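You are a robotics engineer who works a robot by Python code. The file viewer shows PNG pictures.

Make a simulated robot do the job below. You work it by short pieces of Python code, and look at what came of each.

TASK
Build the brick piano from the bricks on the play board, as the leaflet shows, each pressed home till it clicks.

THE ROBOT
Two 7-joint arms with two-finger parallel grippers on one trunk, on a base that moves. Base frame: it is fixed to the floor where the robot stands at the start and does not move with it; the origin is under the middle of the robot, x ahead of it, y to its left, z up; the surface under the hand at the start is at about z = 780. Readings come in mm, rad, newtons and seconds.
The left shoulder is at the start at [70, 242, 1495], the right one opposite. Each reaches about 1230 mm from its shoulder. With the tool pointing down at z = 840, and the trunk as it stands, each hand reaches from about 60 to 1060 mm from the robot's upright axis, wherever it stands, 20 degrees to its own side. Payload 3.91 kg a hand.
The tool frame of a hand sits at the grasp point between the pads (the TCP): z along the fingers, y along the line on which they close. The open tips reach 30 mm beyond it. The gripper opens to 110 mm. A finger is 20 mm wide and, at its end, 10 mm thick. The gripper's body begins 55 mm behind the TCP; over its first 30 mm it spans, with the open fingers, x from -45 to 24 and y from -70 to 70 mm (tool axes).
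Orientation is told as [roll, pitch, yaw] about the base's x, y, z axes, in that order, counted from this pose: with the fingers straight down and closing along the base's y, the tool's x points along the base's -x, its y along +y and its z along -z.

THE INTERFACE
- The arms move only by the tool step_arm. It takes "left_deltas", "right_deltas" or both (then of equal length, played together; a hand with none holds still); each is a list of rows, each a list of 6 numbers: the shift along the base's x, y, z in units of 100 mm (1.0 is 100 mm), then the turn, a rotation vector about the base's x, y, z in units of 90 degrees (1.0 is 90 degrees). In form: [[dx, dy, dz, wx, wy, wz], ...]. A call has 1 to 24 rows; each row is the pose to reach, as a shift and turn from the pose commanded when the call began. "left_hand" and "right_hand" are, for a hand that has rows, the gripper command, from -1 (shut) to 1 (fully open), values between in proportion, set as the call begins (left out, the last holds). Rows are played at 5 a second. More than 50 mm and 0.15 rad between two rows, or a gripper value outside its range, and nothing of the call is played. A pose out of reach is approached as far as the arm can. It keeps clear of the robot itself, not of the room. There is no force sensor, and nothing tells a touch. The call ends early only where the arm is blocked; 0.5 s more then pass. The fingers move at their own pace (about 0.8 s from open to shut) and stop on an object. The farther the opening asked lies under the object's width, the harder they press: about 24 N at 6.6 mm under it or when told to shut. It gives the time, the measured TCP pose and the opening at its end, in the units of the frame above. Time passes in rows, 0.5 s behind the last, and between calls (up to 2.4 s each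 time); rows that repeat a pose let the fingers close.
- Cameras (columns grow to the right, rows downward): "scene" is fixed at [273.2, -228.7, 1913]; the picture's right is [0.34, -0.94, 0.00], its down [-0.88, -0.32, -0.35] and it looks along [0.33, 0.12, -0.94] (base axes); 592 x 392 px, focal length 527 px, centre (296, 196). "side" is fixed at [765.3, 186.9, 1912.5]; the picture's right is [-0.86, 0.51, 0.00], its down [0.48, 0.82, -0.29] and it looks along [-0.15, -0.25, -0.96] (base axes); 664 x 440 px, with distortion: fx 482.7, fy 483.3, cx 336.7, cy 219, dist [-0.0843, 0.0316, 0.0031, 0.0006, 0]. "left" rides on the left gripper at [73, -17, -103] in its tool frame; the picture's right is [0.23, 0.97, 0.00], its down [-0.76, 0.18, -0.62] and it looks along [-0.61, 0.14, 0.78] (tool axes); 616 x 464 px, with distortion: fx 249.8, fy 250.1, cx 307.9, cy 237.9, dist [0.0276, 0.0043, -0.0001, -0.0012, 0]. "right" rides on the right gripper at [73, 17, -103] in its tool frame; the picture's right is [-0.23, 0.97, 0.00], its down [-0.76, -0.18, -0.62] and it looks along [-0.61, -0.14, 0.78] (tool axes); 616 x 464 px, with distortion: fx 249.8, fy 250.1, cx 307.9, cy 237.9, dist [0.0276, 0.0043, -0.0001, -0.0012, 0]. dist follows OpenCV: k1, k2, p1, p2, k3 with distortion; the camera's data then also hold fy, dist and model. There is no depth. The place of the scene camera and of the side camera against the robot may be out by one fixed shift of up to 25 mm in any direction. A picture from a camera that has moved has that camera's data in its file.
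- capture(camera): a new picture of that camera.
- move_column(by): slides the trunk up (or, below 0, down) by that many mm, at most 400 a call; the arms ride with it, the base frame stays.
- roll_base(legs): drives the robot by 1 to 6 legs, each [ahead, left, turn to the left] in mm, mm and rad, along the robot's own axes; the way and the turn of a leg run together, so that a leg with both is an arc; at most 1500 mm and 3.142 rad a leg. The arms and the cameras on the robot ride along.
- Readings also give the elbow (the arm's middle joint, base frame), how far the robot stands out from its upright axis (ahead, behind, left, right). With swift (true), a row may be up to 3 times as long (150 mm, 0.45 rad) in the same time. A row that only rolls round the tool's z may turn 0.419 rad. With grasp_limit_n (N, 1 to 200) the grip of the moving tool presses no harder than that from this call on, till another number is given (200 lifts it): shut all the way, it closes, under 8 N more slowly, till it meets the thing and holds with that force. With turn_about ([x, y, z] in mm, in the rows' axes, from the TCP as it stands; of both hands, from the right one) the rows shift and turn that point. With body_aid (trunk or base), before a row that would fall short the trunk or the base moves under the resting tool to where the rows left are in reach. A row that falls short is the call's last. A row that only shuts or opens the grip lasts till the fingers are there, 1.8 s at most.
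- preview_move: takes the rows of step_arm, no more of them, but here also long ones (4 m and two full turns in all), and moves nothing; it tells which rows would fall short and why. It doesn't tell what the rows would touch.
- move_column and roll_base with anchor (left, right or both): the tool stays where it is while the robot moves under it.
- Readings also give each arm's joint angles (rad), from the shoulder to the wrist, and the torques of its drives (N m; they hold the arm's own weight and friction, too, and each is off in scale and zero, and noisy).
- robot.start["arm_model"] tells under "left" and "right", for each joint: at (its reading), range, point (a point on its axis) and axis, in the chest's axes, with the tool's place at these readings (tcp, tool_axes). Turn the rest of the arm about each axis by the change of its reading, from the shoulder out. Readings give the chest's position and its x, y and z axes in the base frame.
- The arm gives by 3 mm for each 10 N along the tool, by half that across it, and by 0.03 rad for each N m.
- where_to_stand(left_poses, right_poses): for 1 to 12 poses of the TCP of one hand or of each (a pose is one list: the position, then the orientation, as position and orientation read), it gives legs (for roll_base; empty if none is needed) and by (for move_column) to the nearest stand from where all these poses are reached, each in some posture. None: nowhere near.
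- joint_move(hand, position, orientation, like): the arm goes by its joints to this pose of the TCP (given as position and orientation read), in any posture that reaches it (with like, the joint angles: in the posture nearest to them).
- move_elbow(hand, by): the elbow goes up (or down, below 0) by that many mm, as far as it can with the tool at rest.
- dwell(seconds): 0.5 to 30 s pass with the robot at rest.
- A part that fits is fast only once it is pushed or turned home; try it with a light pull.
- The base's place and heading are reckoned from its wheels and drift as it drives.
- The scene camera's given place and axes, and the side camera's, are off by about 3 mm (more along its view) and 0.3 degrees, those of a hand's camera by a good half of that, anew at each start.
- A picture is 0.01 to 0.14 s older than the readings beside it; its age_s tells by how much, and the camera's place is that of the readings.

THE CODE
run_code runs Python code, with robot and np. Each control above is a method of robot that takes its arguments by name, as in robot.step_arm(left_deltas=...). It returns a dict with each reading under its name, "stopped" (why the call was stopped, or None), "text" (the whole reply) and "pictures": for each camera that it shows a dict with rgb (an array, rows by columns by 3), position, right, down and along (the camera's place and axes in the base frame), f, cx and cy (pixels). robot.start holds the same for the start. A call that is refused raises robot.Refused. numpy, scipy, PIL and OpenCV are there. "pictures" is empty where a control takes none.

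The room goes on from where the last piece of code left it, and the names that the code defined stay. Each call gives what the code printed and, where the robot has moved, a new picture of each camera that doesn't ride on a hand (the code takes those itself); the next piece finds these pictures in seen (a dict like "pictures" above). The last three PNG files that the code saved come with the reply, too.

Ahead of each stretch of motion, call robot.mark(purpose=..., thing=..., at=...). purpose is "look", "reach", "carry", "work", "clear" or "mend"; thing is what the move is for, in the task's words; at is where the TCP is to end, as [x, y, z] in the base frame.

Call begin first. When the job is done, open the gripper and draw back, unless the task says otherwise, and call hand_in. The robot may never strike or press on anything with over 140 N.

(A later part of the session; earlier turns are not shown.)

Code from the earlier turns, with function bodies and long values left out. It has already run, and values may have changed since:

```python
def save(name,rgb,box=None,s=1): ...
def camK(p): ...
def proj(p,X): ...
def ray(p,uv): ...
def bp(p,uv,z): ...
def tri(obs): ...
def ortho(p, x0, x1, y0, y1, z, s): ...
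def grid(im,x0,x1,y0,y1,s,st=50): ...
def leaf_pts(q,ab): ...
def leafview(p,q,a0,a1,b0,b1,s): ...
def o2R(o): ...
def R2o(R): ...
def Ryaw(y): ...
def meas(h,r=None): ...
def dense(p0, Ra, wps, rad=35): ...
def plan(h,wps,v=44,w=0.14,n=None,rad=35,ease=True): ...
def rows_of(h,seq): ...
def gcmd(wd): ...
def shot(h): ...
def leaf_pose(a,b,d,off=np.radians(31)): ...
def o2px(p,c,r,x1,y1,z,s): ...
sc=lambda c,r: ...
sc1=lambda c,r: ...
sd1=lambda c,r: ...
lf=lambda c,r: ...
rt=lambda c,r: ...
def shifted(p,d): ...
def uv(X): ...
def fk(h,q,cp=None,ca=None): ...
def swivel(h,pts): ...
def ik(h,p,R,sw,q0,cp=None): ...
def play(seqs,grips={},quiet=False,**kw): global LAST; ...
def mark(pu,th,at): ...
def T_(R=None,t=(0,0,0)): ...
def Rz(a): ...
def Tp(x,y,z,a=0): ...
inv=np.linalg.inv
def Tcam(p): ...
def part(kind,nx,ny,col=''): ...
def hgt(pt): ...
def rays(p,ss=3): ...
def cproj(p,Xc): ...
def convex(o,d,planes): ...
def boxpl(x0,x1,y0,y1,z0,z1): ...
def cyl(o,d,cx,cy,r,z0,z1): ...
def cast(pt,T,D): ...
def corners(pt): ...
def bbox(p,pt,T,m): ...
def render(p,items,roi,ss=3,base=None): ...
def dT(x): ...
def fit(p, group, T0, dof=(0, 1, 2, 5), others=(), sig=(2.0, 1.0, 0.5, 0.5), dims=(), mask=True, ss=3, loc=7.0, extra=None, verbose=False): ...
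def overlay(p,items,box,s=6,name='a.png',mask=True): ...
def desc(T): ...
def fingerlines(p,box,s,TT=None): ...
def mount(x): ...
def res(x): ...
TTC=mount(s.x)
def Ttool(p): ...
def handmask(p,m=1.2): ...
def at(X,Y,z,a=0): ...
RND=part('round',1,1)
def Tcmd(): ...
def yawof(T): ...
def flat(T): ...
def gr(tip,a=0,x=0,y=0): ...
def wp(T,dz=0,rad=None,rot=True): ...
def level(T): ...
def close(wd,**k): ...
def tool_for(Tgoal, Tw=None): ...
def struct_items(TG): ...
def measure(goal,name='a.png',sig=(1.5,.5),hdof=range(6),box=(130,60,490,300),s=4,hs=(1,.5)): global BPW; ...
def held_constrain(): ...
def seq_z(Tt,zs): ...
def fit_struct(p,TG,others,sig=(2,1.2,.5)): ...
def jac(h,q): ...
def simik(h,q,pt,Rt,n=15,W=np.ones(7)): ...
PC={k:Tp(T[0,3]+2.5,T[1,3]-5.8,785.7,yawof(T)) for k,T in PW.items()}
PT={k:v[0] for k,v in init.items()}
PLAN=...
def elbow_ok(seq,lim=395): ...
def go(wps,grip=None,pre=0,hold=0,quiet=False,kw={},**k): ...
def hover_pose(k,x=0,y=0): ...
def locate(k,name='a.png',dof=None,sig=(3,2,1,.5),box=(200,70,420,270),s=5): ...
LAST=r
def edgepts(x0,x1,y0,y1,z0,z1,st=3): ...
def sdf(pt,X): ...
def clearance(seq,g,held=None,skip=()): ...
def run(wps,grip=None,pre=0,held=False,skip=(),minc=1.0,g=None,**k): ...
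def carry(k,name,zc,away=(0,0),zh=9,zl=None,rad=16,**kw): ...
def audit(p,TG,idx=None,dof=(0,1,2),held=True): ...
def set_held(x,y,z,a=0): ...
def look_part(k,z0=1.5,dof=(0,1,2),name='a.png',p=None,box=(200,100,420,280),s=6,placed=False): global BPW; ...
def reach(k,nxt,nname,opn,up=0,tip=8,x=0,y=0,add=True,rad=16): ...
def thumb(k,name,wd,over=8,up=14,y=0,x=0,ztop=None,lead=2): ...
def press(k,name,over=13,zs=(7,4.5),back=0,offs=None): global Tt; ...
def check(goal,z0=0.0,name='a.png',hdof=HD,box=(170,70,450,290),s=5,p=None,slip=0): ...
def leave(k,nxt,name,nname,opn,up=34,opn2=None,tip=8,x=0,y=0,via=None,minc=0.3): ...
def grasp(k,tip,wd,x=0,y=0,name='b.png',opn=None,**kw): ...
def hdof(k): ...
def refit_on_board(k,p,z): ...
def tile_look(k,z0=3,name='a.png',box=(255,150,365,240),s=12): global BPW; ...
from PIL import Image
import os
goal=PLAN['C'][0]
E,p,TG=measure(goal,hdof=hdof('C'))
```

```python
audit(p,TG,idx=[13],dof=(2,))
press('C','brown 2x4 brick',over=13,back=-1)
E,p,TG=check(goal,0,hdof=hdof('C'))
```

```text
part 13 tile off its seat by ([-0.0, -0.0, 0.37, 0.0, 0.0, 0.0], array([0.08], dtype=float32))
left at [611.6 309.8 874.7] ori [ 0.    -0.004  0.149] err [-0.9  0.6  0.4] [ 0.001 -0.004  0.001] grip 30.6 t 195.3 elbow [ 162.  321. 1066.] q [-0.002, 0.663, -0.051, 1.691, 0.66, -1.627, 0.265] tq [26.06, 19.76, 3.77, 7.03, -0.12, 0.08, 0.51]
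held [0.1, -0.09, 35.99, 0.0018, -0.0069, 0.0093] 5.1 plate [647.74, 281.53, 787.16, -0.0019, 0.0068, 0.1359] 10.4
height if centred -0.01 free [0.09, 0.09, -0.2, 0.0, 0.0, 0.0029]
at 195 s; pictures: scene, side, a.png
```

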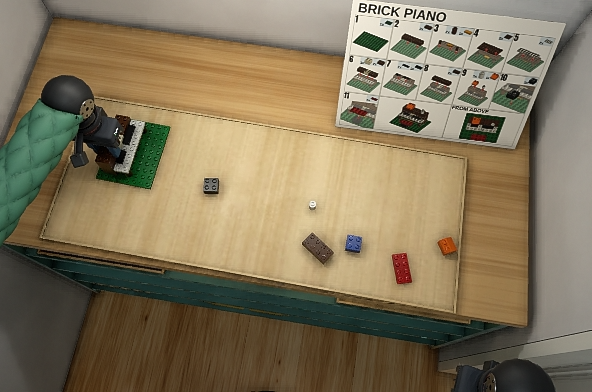

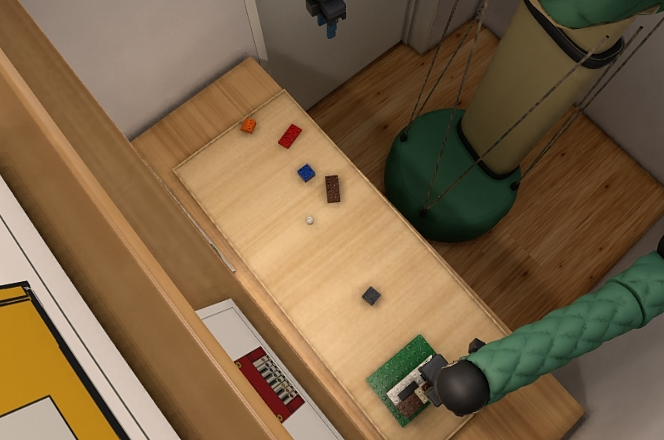

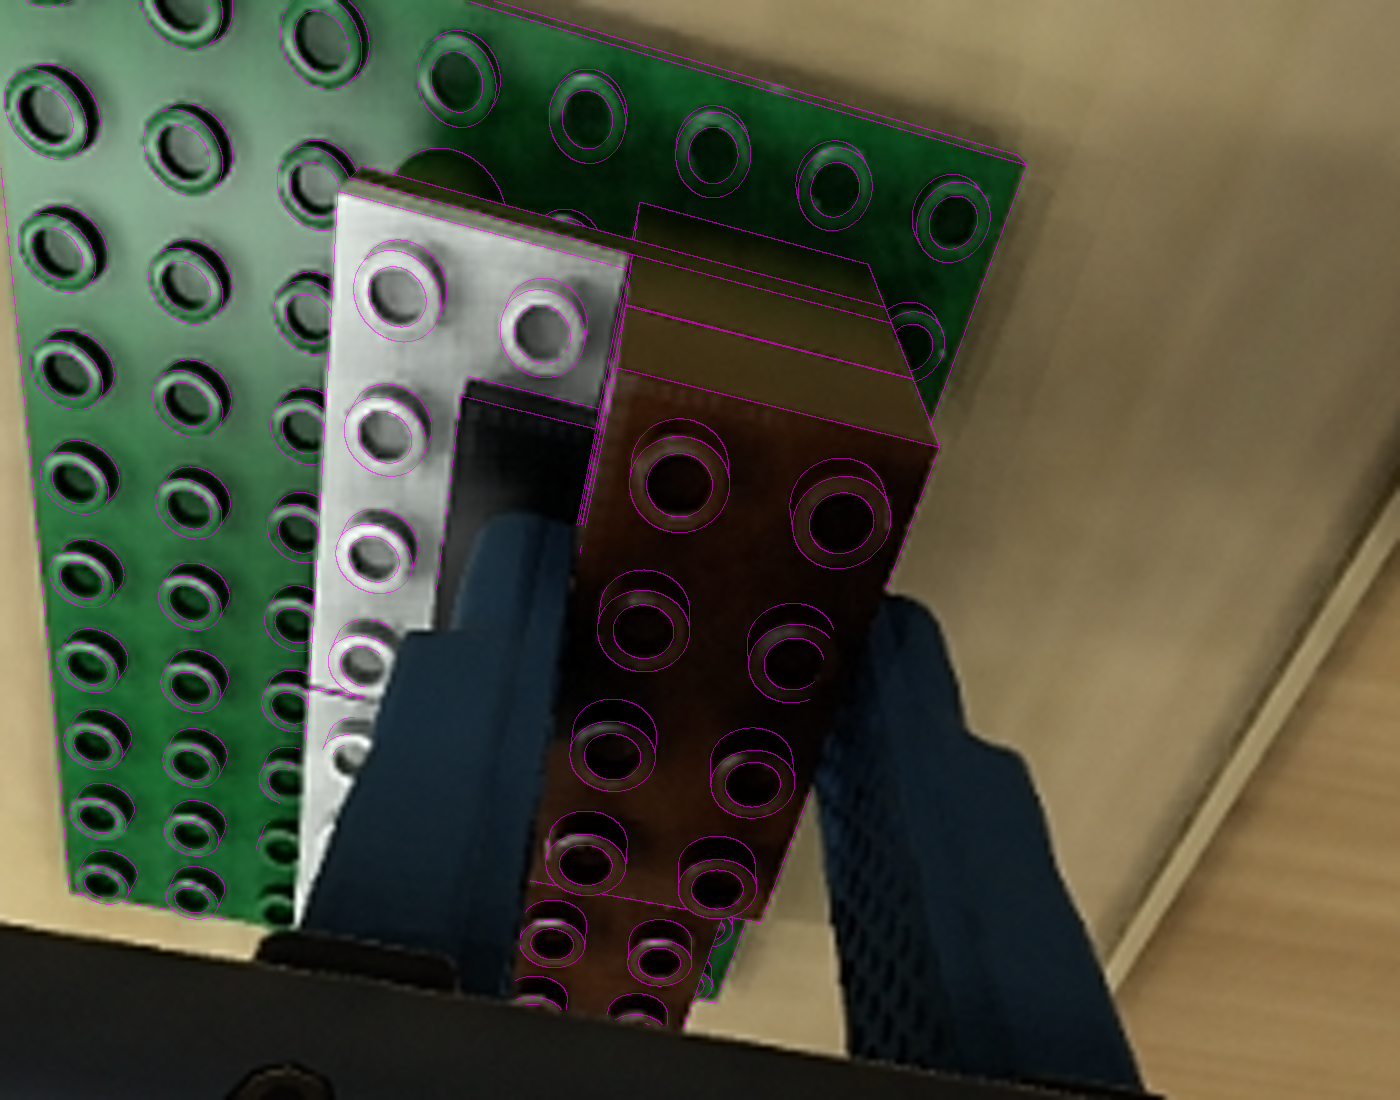

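```python
play({'left':seq_z(Tcmd(),[-2.0])})
leave('C','D','brown 2x4 brick','second brown 2x4 brick',48,up=34)
p,T=locate('D',box=(180,70,440,290),name='c.png')
```

```text
left at [611.4 309.  874.8] ori [ 0.    -0.006  0.149] err [-1.1 -0.2  2.5] [ 0.001 -0.006  0.001] grip 30.6 t 196.2 elbow [ 162.  321. 1066.] q [0.002, 0.663, -0.052, 1.688, 0.658, -1.625, 0.264] tq [23.03, 19.94, 3.07, 5.13, -0.24, -0.21, 0.45]
14 rows, clearance {'finger': (7.1, 'S15', 1)} elbow 326.0
left at [ 571.8 -189.   863.7] ori [ 0.003 -0.003  1.148] err [-1.4  0.8  1.6] [0.004 0.001 0.003] grip 47.8 t 200.7 elbow [100. -41. 956.] q [0.002, -0.044, -0.344, 1.831, -0.044, -1.845, 1.482] tq [23.7, -8.0, -4.97, 8.45, -0.15, 0.02, 0.6]
D was [573.22, -189.79, 786.92, 0.0, 0.0, 1.1447] now [573.53, -189.91, 785.66, -0.0, 0.0, 1.1355] 8.8 [0.02 0.01 0.04 0.  ]
at 201 s; pictures: scene, side, c.png
```

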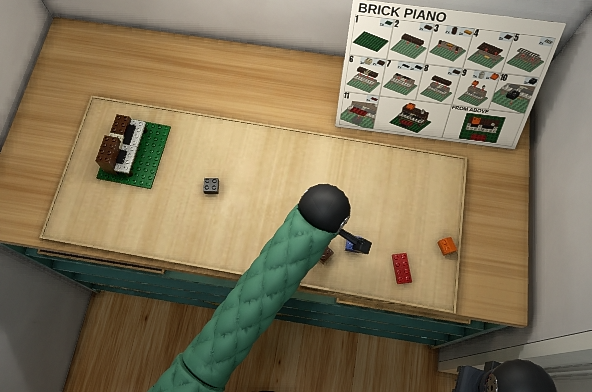

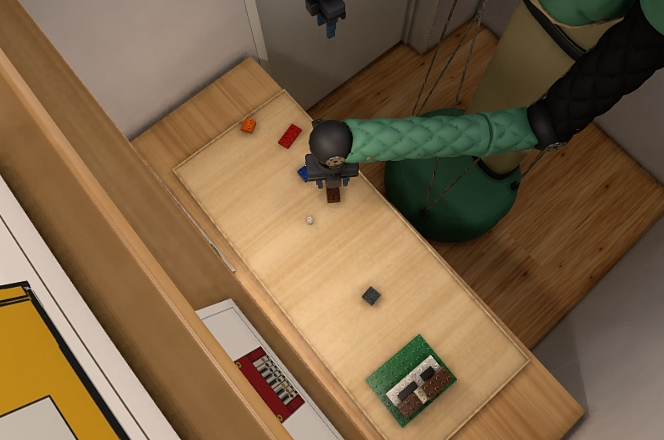

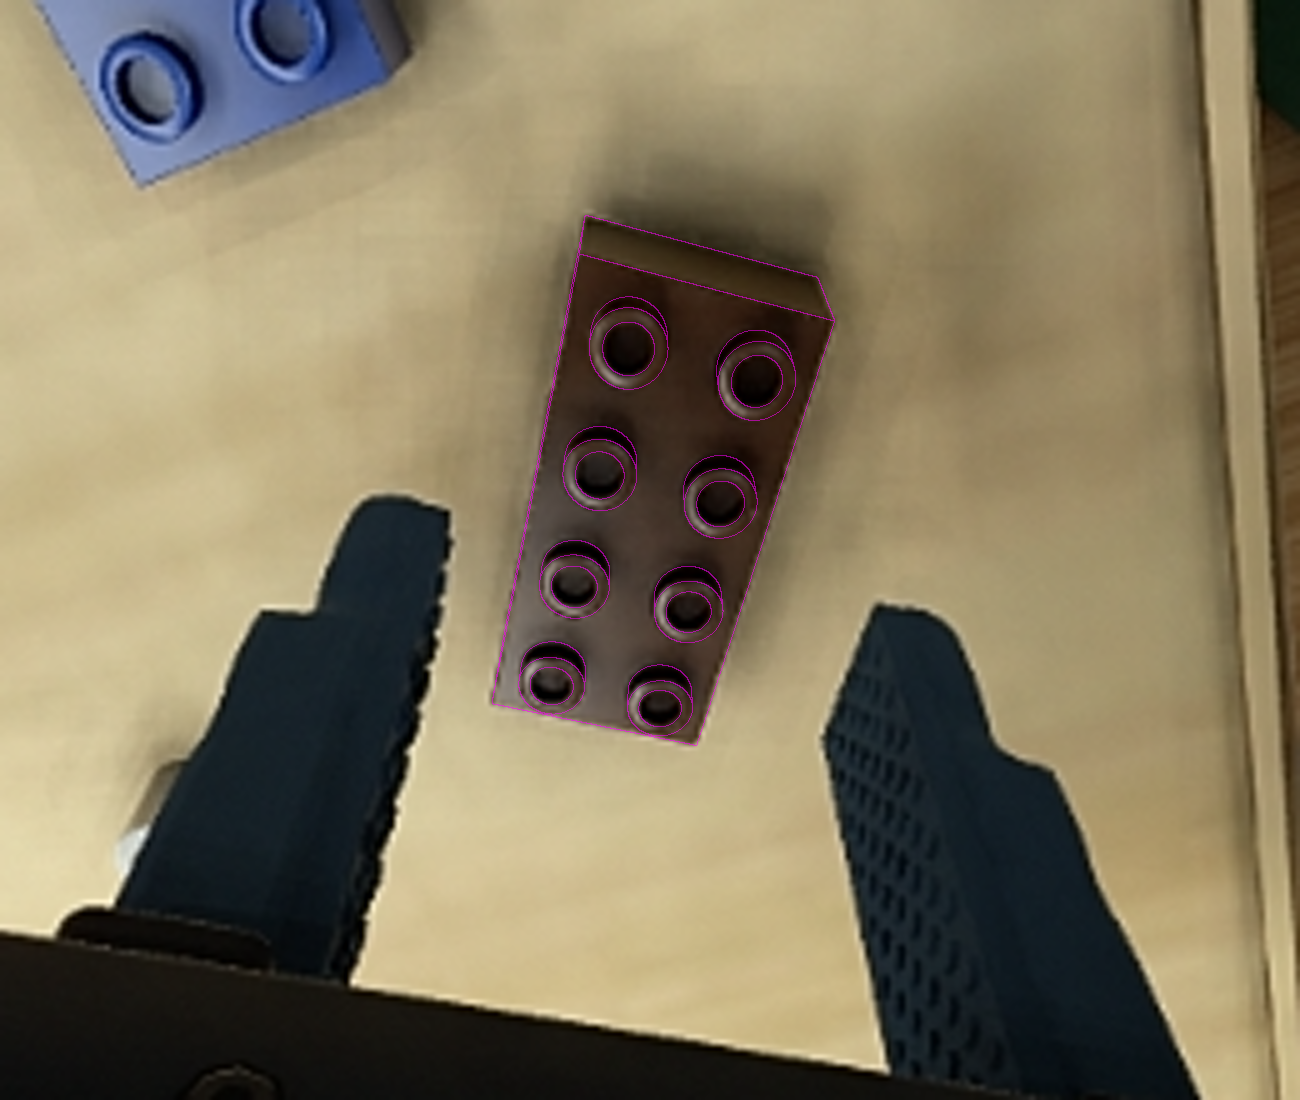

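```python
refit_on_board('D',p,785.9)
p=grasp('D',8,22)
assert 29.5<LAST['left_grip_width']<32
carry('D','second brown 2x4 brick',36,away=(3,0))
goal=PLAN['D'][0]; E,p,TG=measure(goal,hdof=hdof('D'))
```

```text
D [573.51, -190.02, 785.9, 0.0, 0.0, 1.1357]
3 rows, clearance {'finger': (29.0, 'U', 2)} elbow -39.0
left at [ 571.7 -189.9  825. ] ori [ 4.000e-03 -1.000e-03  1.139e+00] err [-1.8  0.1  1.1] [0.003 0.003 0.003] grip 47.8 t 201.8 elbow [ 96. -38. 954.] q [-0.003, -0.033, -0.349, 1.766, -0.035, -1.773, 1.484] tq [20.99, -9.23, -4.94, 9.23, -0.28, 0.06, 0.35]
left at [ 571.2 -190.1  824.7] ori [ 0.005 -0.003  1.139] err [-2.3 -0.1  0.8] [0.005 0.003 0.003] grip 30.5 t 202.5 elbow [ 96. -38. 954.] q [-0.005, -0.033, -0.349, 1.766, -0.037, -1.773, 1.484] tq [22.51, -8.04, -4.74, 8.45, -0.42, -0.12, 0.28]
in hand [-0.31, -0.16, 37.83, 0.0, 0.0, 0.0001] 9.9
16 rows, clearance {'finger': (12.6, 'S12', 15), 'part': (3.3, 'S15', 15)} elbow 298.0
left at [678.8 317.2 884.1] ori [-0.001 -0.007  0.14 ] err [-0.4 -1.   0.5] [-0.    -0.007  0.004] grip 30.5 t 206.9 elbow [ 221.  293. 1065.] q [0.15, 0.63, -0.089, 1.555, 0.635, -1.646, 0.202] tq [31.12, 18.67, 3.03, 6.73, -0.36, 0.01, 0.45]
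held [-0.46, -0.12, 38.03, -0.0, 0.0, 0.0019] 5.6 plate [647.75, 282.08, 787.0, 0.0004, 0.0071, 0.1376] 10.6
part vs seat [4.15, -0.42, 7.61, -0.0003, -0.0071, -0.0033]
at 207 s; pictures: scene, side, b.png, a.png
```

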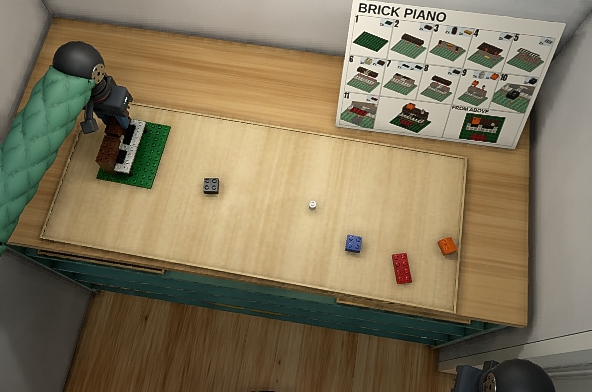

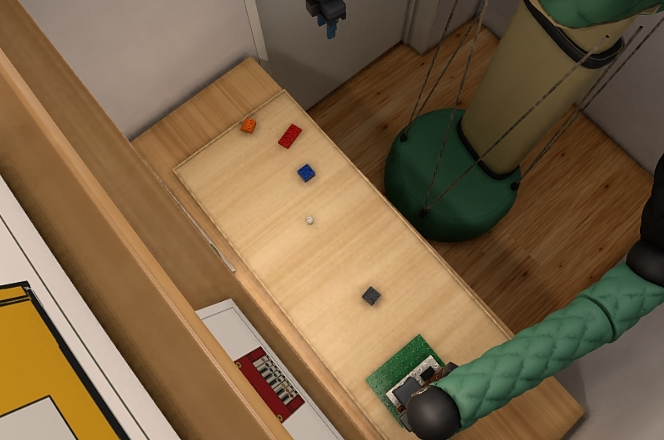

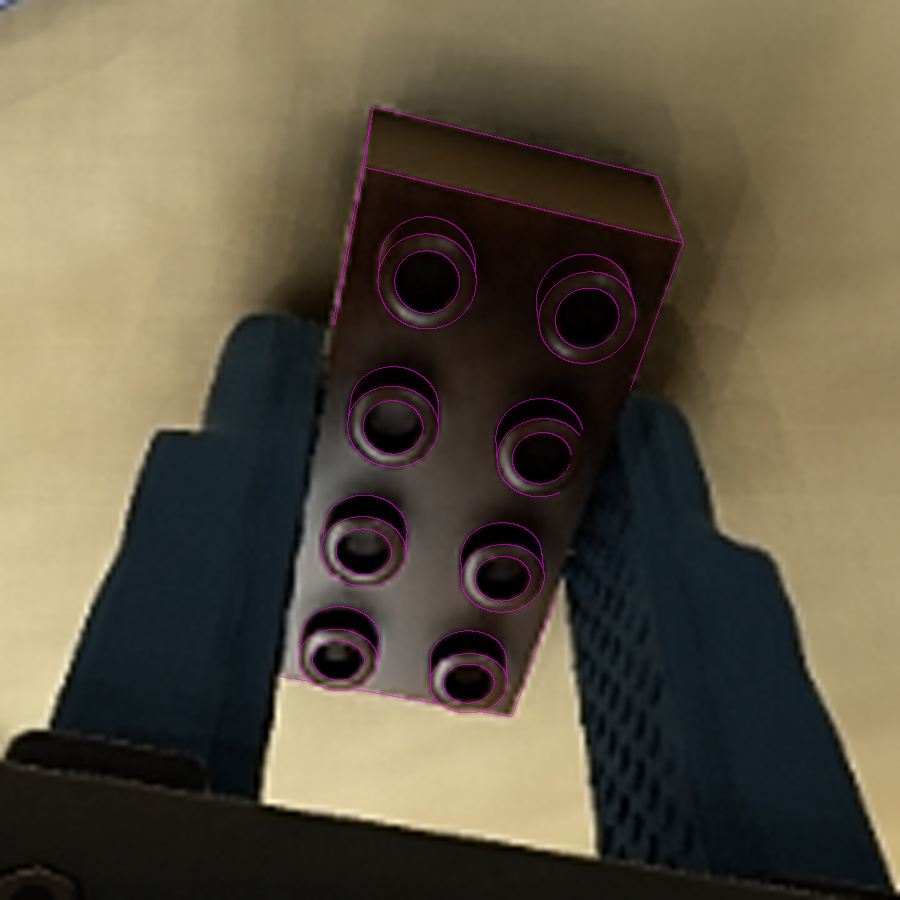

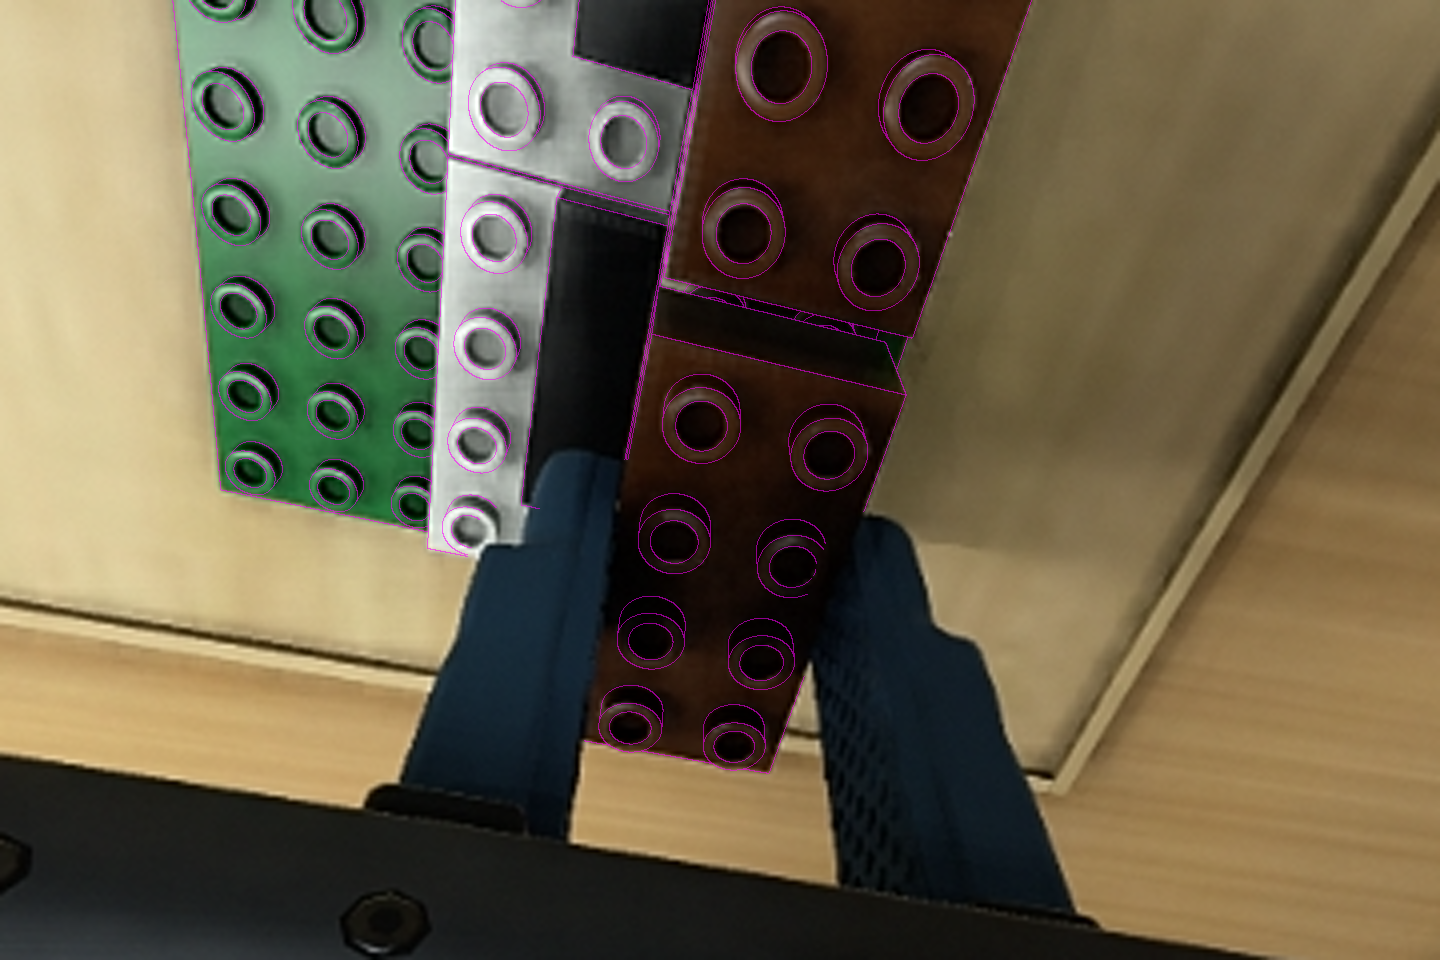

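```python
audit(p,TG,idx=[13,14,15],dof=(2,))
press('D','second brown 2x4 brick',over=13,zs=(6.8,6.0,4.5),back=-2.5,offs=[(0.8,0),(0.1,0)])
E,p,TG=check(goal,0,hdof=hdof('D'),slip=1.5)
```

```text
part 13 tile off its seat by ([-0.0, -0.0, 0.09, -0.0, 0.0, 0.0], array([0.03], dtype=float32))
part 14 tile off its seat by ([0.0, 0.0, -1.0, -0.0, 0.0, 0.0], array([0.06], dtype=float32))
part 15 brick off its seat by ([-0.0, -0.0, 0.03, -0.0, 0.0, 0.0], array([0.01], dtype=float32))
left at [674.4 320.1 874.9] ori [-0.001 -0.008  0.14 ] err [-0.6  2.1  1.4] [ 0.    -0.008  0.001] grip 30.5 t 209.4 elbow [ 220.  296. 1064.] q [0.141, 0.628, -0.091, 1.548, 0.634, -1.628, 0.201] tq [28.46, 17.83, 2.97, 4.86, -0.27, -0.15, 0.41]
held [-0.61, -0.09, 37.84, 0.0, -0.0102, 0.0005] 6.3 plate [647.2, 281.77, 785.3, -0.0, 0.0102, 0.1382] 9.9
height if centred -0.14 free [0.22, 0.16, -0.49, 0.0, 0.0, 0.0007]
at 209 s; pictures: scene, side, a.png
```

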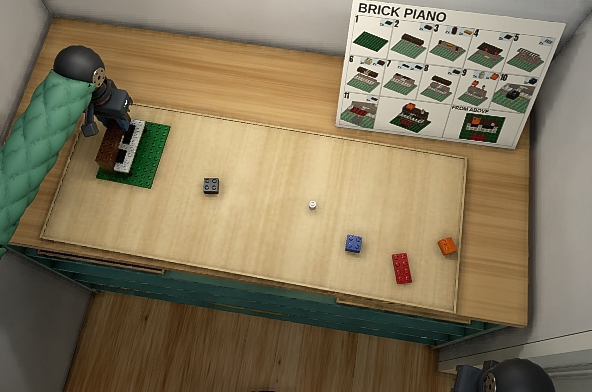

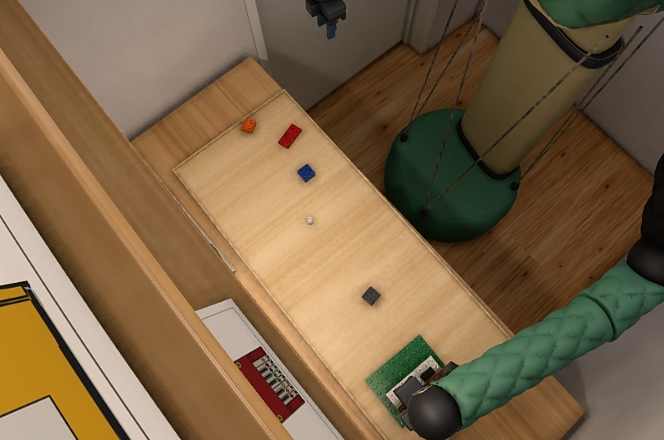

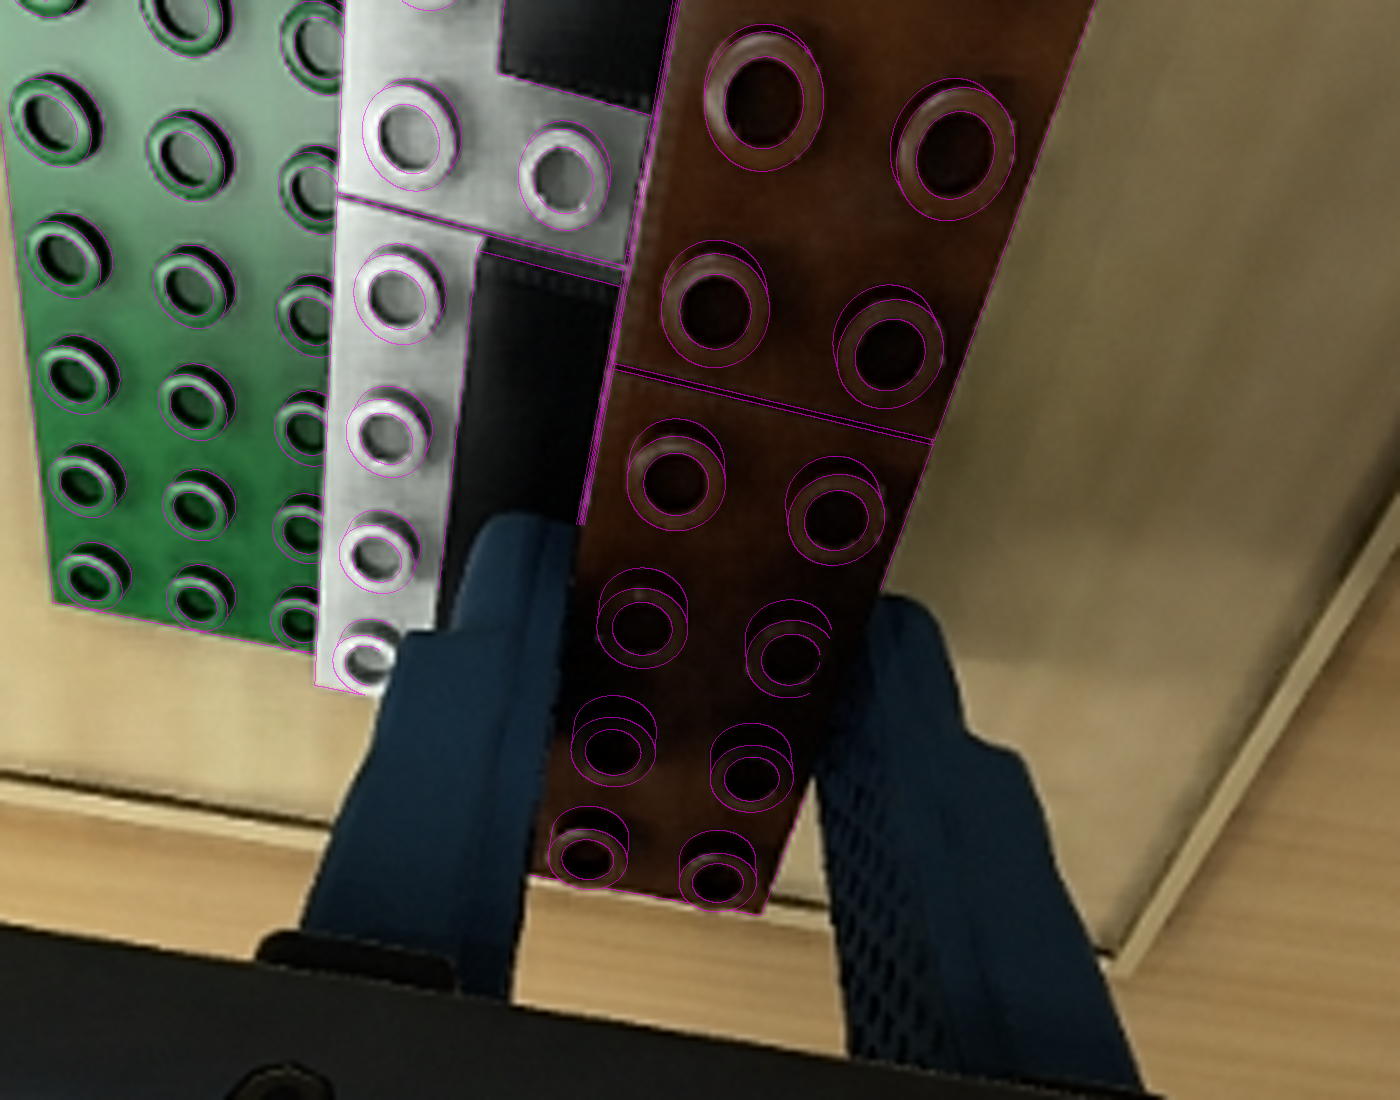

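```python
leave('D','W','second brown 2x4 brick','white round brick',42,up=34,tip=7.5)
p,T=locate('W',box=(180,70,440,290),name='c.png')
print(sorted(f for f in os.listdir('pics') if f.endswith('.png') and ('right' in f or 'left' in f))[:40])
```

```text
13 rows, clearance {'finger': (4.7, 'S16', 0)} elbow 301.0
left at [ 660.6 -147.8  862.2] ori [ 0.003 -0.001  0.15 ] err [-0.8 -0.1  0.2] [ 0.003 -0.001  0.   ] grip 41.7 t 213.4 elbow [235.  51. 981.] q [0.227, 0.182, -0.492, 1.684, 0.269, -1.792, 0.667] tq [33.25, -2.13, -1.66, 8.85, -0.24, 0.19, 0.34]
W was [661.36, -147.7, 786.85, 0.0, 0.0, 0.15] now [660.39, -147.93, 786.85, 0.0, 0.0, 0.15] 9.2 [0.02 0.02]
['000_left.png', '000_right.png', '004_left.png', '005_right.png', '009_right.png', '012_right.png', '014_right.png', '018_left.png', '019_right.png', '024_left.png', '026_left.png', '030_left.png', '033_left.png', '036_left.png', '039_left.png', '044_left.png', '048_left.png', '050_left.png', '053_left.png', '056_left.png', '060_left.png', '062_left.png', '065_left.png', '069_left.png', '073_left.png', '075_left.png', '078_left.png', '082_left.png', '086_left.png', '089_left.png', '092_left.png', '095_left.png', '098_left.png', '101_left.png', '105_left.png', '107_left.png', '110_left.png', '114_left.png', '117_left.png', '120_left.png']
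at 213 s; pictures: scene, side, c.png
```

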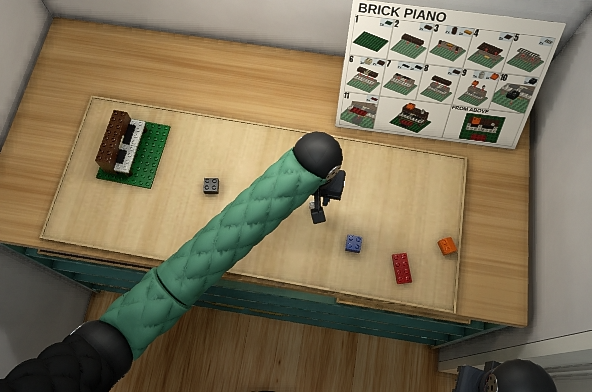

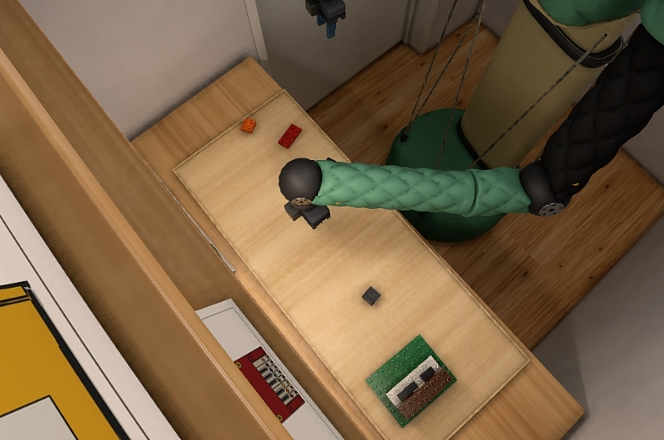

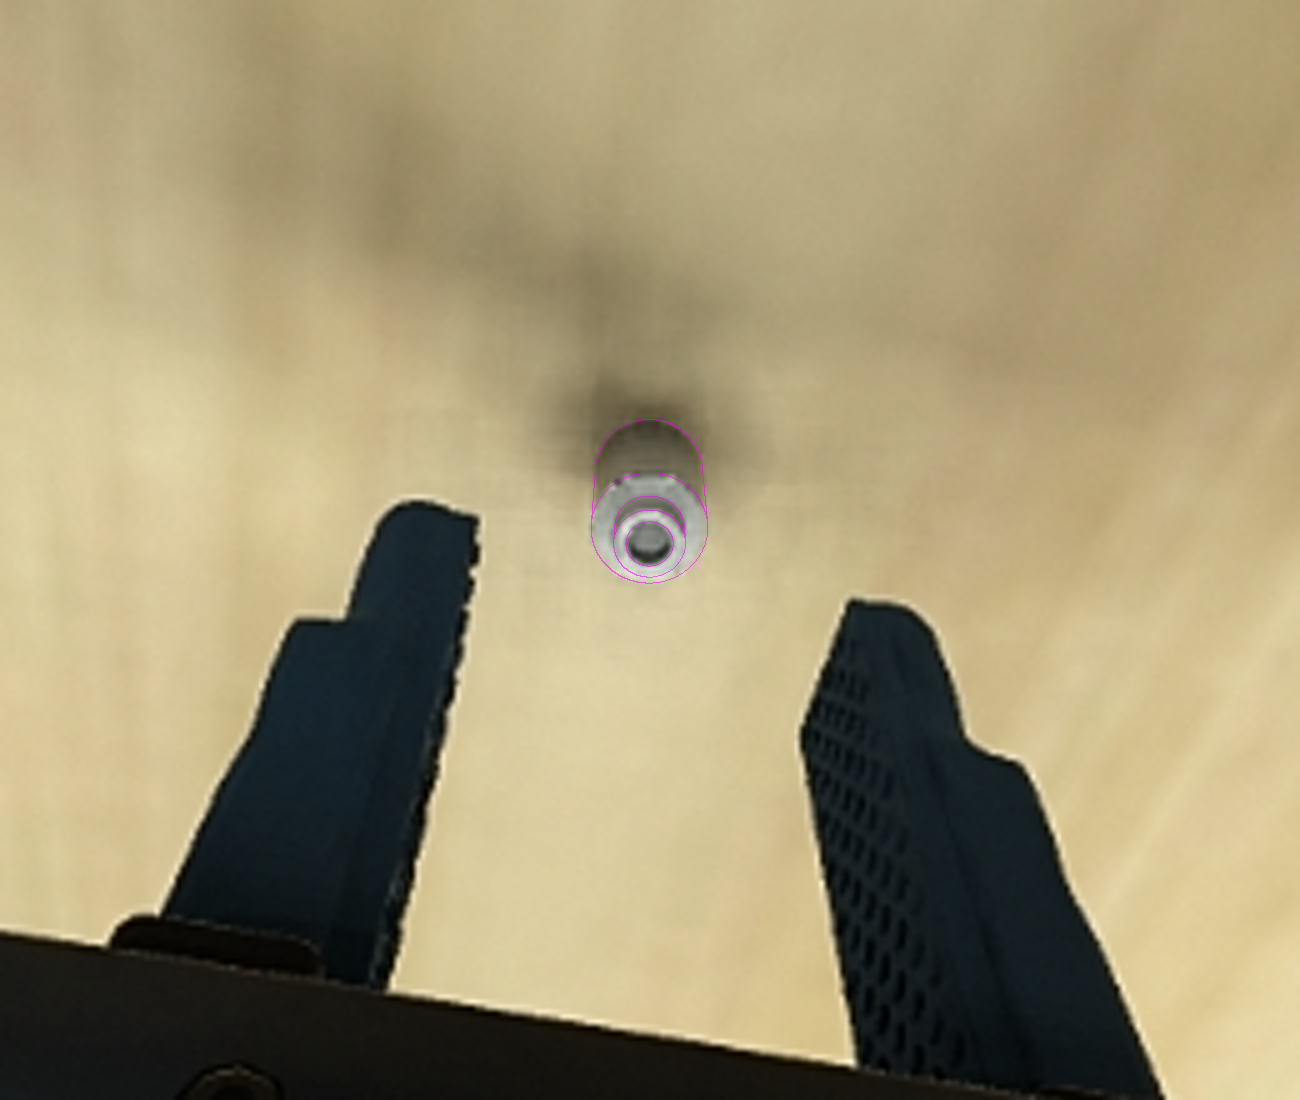

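```python
for n,o in zip(['009_right.png','012_right.png','014_right.png'],['a.png','b.png','c.png']):
    im=Image.open('pics/'+n); im.resize((im.width*2,im.height*2),Image.LANCZOS).save(o)
```

```text
at 213 s; pictures: a.png, b.png, c.png
```

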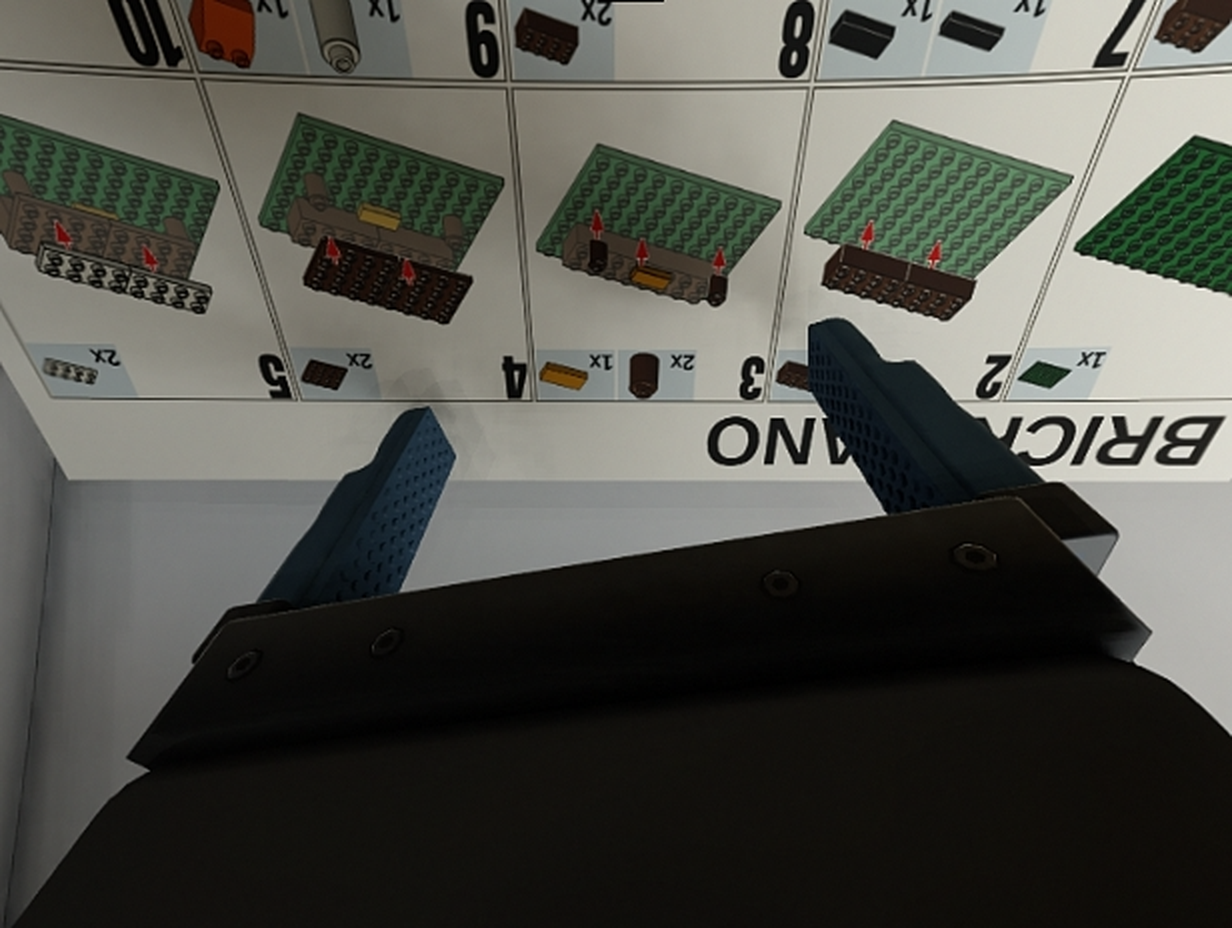

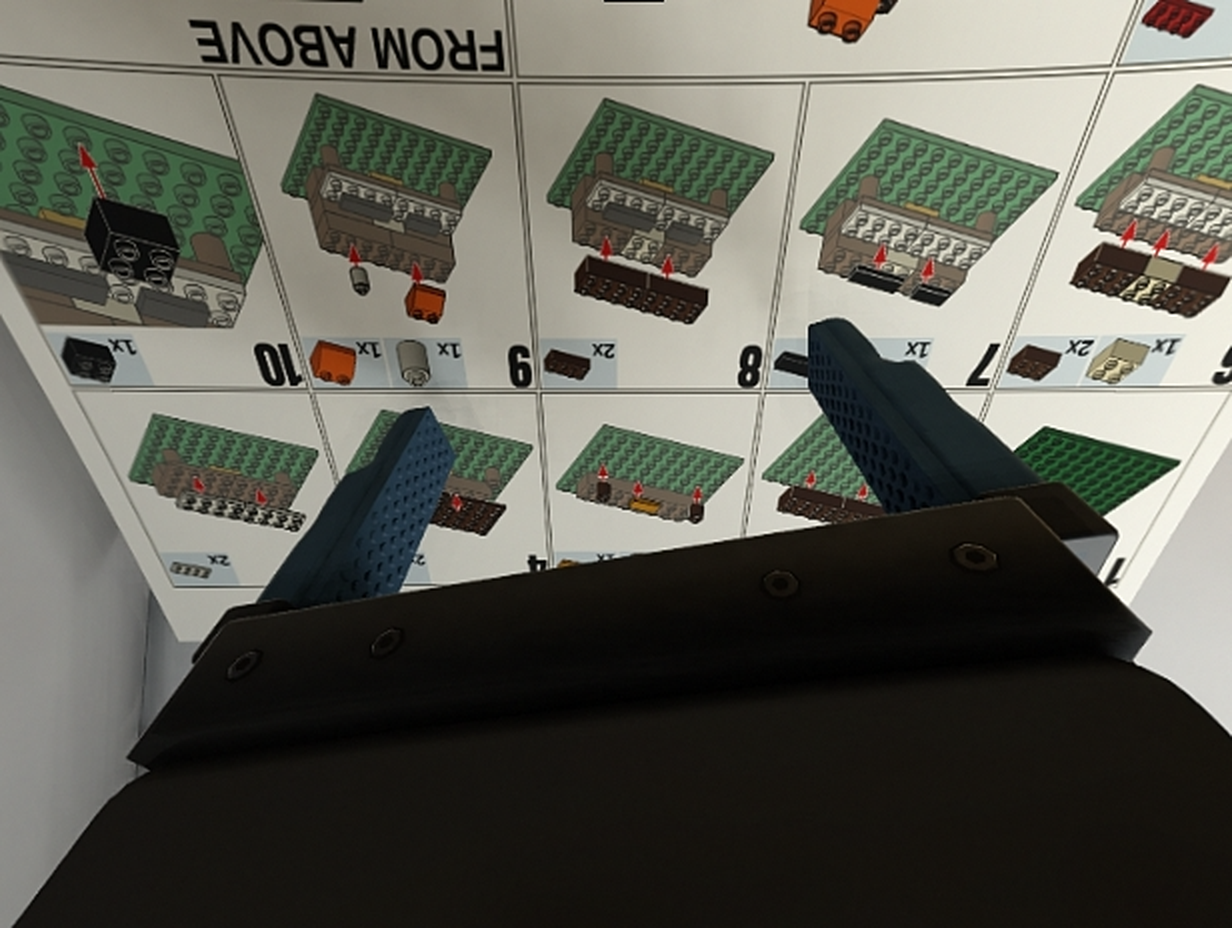

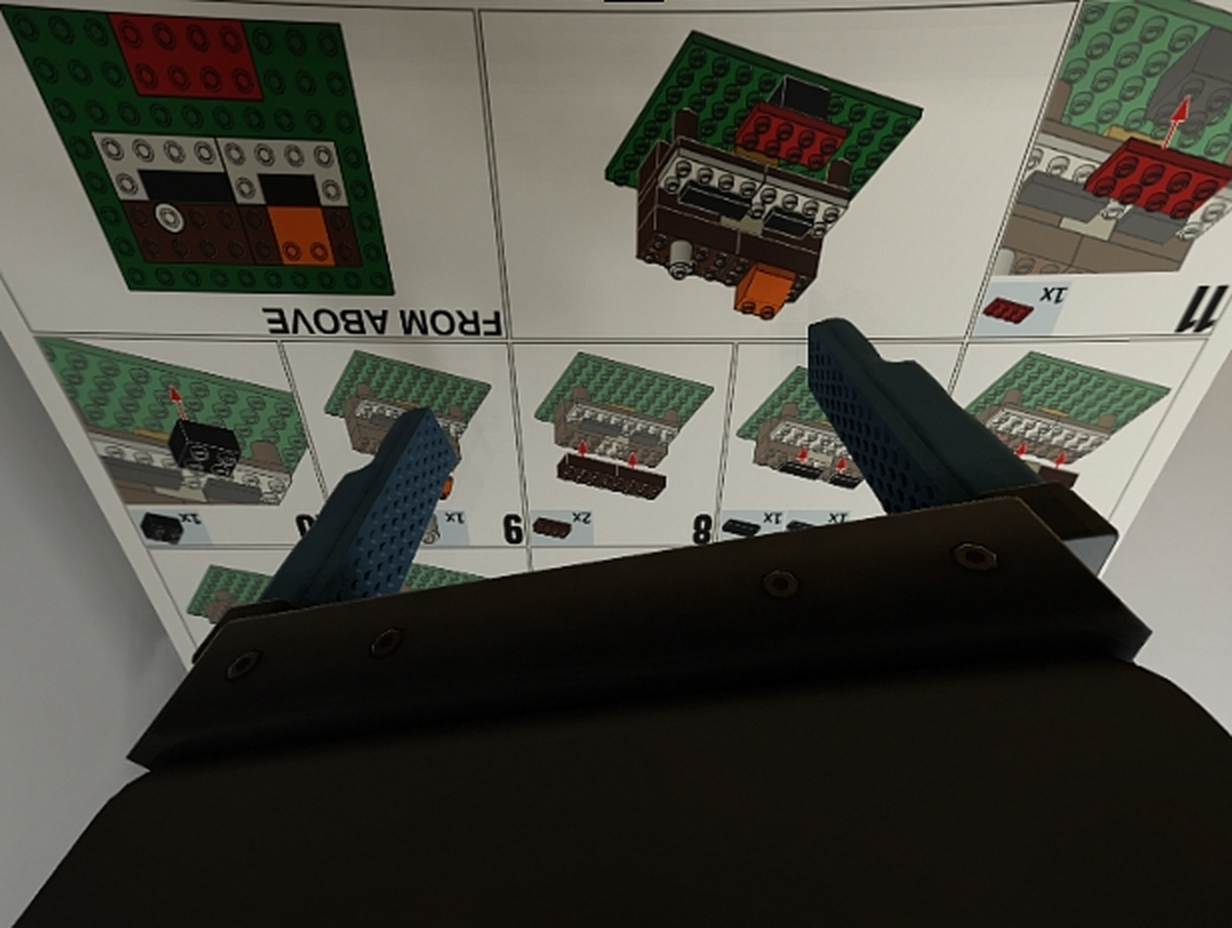

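```python
Cc=Tcmd()@TTC
Tu,inf=fit(p,[(PT['U'],np.eye(4))],inv(Cc)@PC['U'],dof=(0,1,5),sig=(3,2),loc=14)
Tu,inf=fit(p,[(PT['U'],np.eye(4))],Tu,dof=(0,1,2,5),sig=(1,.5)); print(desc(Cc@Tu),inf['rms'],inf['sd'])
Tw,inf=fit(p,[(RND,np.eye(4))],T,dof=(0,1,2),sig=(1,.5)); print(desc(Cc@Tw),inf['rms'],inf['sd'])
save('b.png',p['rgb'],s=2)
```

```text
[608.02, -259.65, 785.59, -0.0, 0.0, 0.1533] 7.4 [0.00956316 0.03006021 0.05825292 0.00067892]
[660.18, -148.02, 787.33, 0.0, 0.0, 0.15] 9.4 [0.072088   0.0255446  0.15322466]
at 213 s; pictures: b.png
```

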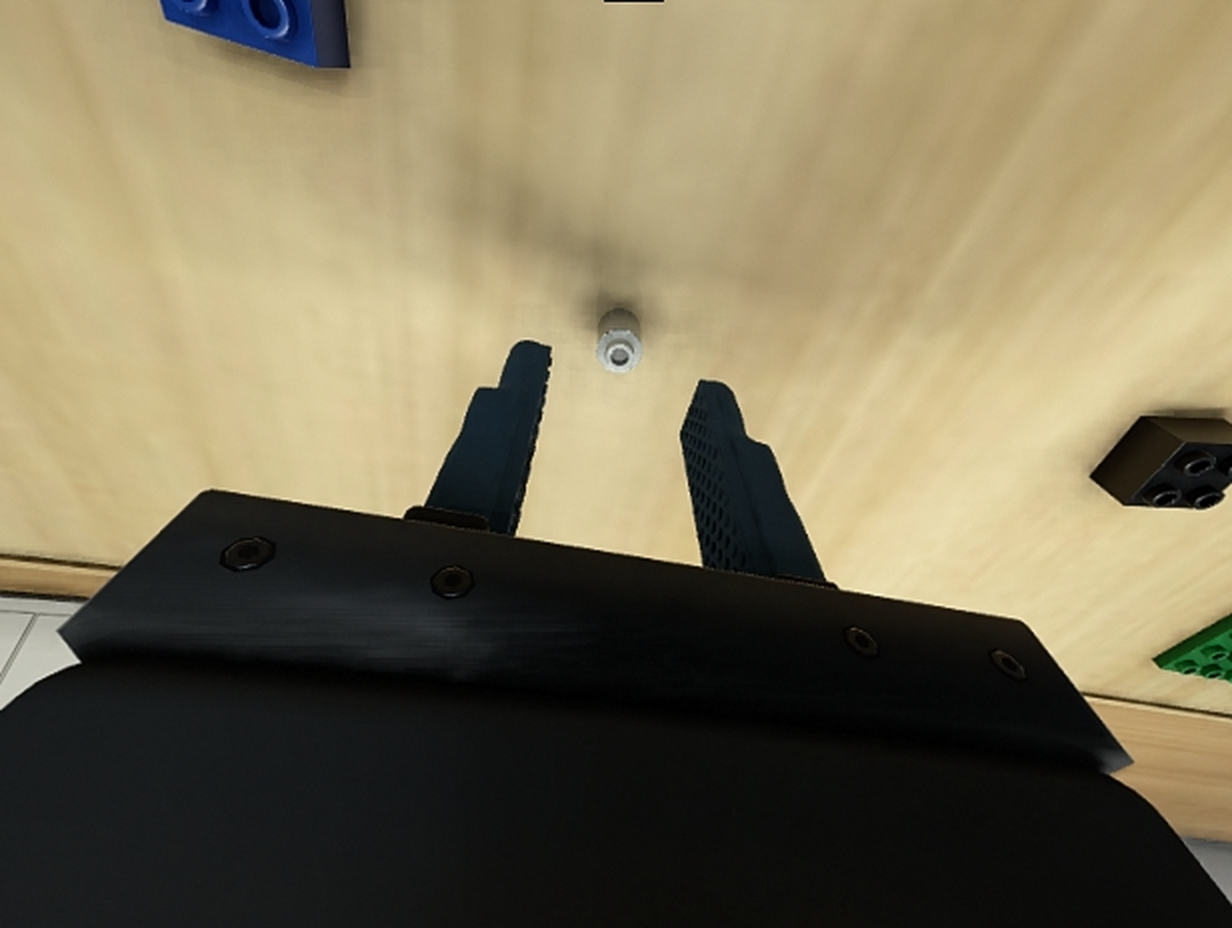

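```python
refit_on_board('W',p,785.9)
p=grasp('W',8.2,6,opn=30)
```

```text
W [660.79, -147.77, 785.9, 0.0, 0.0, 0.15]
3 rows, clearance {'finger': (99, None)} elbow 55.0
left at [ 659.  -147.4  824.2] ori [0.005 0.001 0.15 ] err [-1.8  0.4  0.1] [ 0.005  0.002 -0.   ] grip 29.4 t 214.4 elbow [226.  52. 979.] q [0.215, 0.178, -0.499, 1.62, 0.257, -1.721, 0.656] tq [33.33, -1.45, -0.74, 7.65, -0.39, -0.02, 0.51]
left at [ 659.1 -147.5  824.7] ori [0.005 0.001 0.15 ] err [-1.7  0.3  0.6] [ 0.005  0.002 -0.   ] grip 14.4 t 215.3 elbow [227.  52. 981.] q [0.215, 0.178, -0.501, 1.62, 0.257, -1.723, 0.656] tq [34.61, -2.81, -1.49, 8.97, -0.21, -0.12, 0.47]
in hand [-0.82, -0.1, 38.2, -0.0, 0.0, 0.0] 8.9
at 215 s; pictures: scene, side, b.png
```

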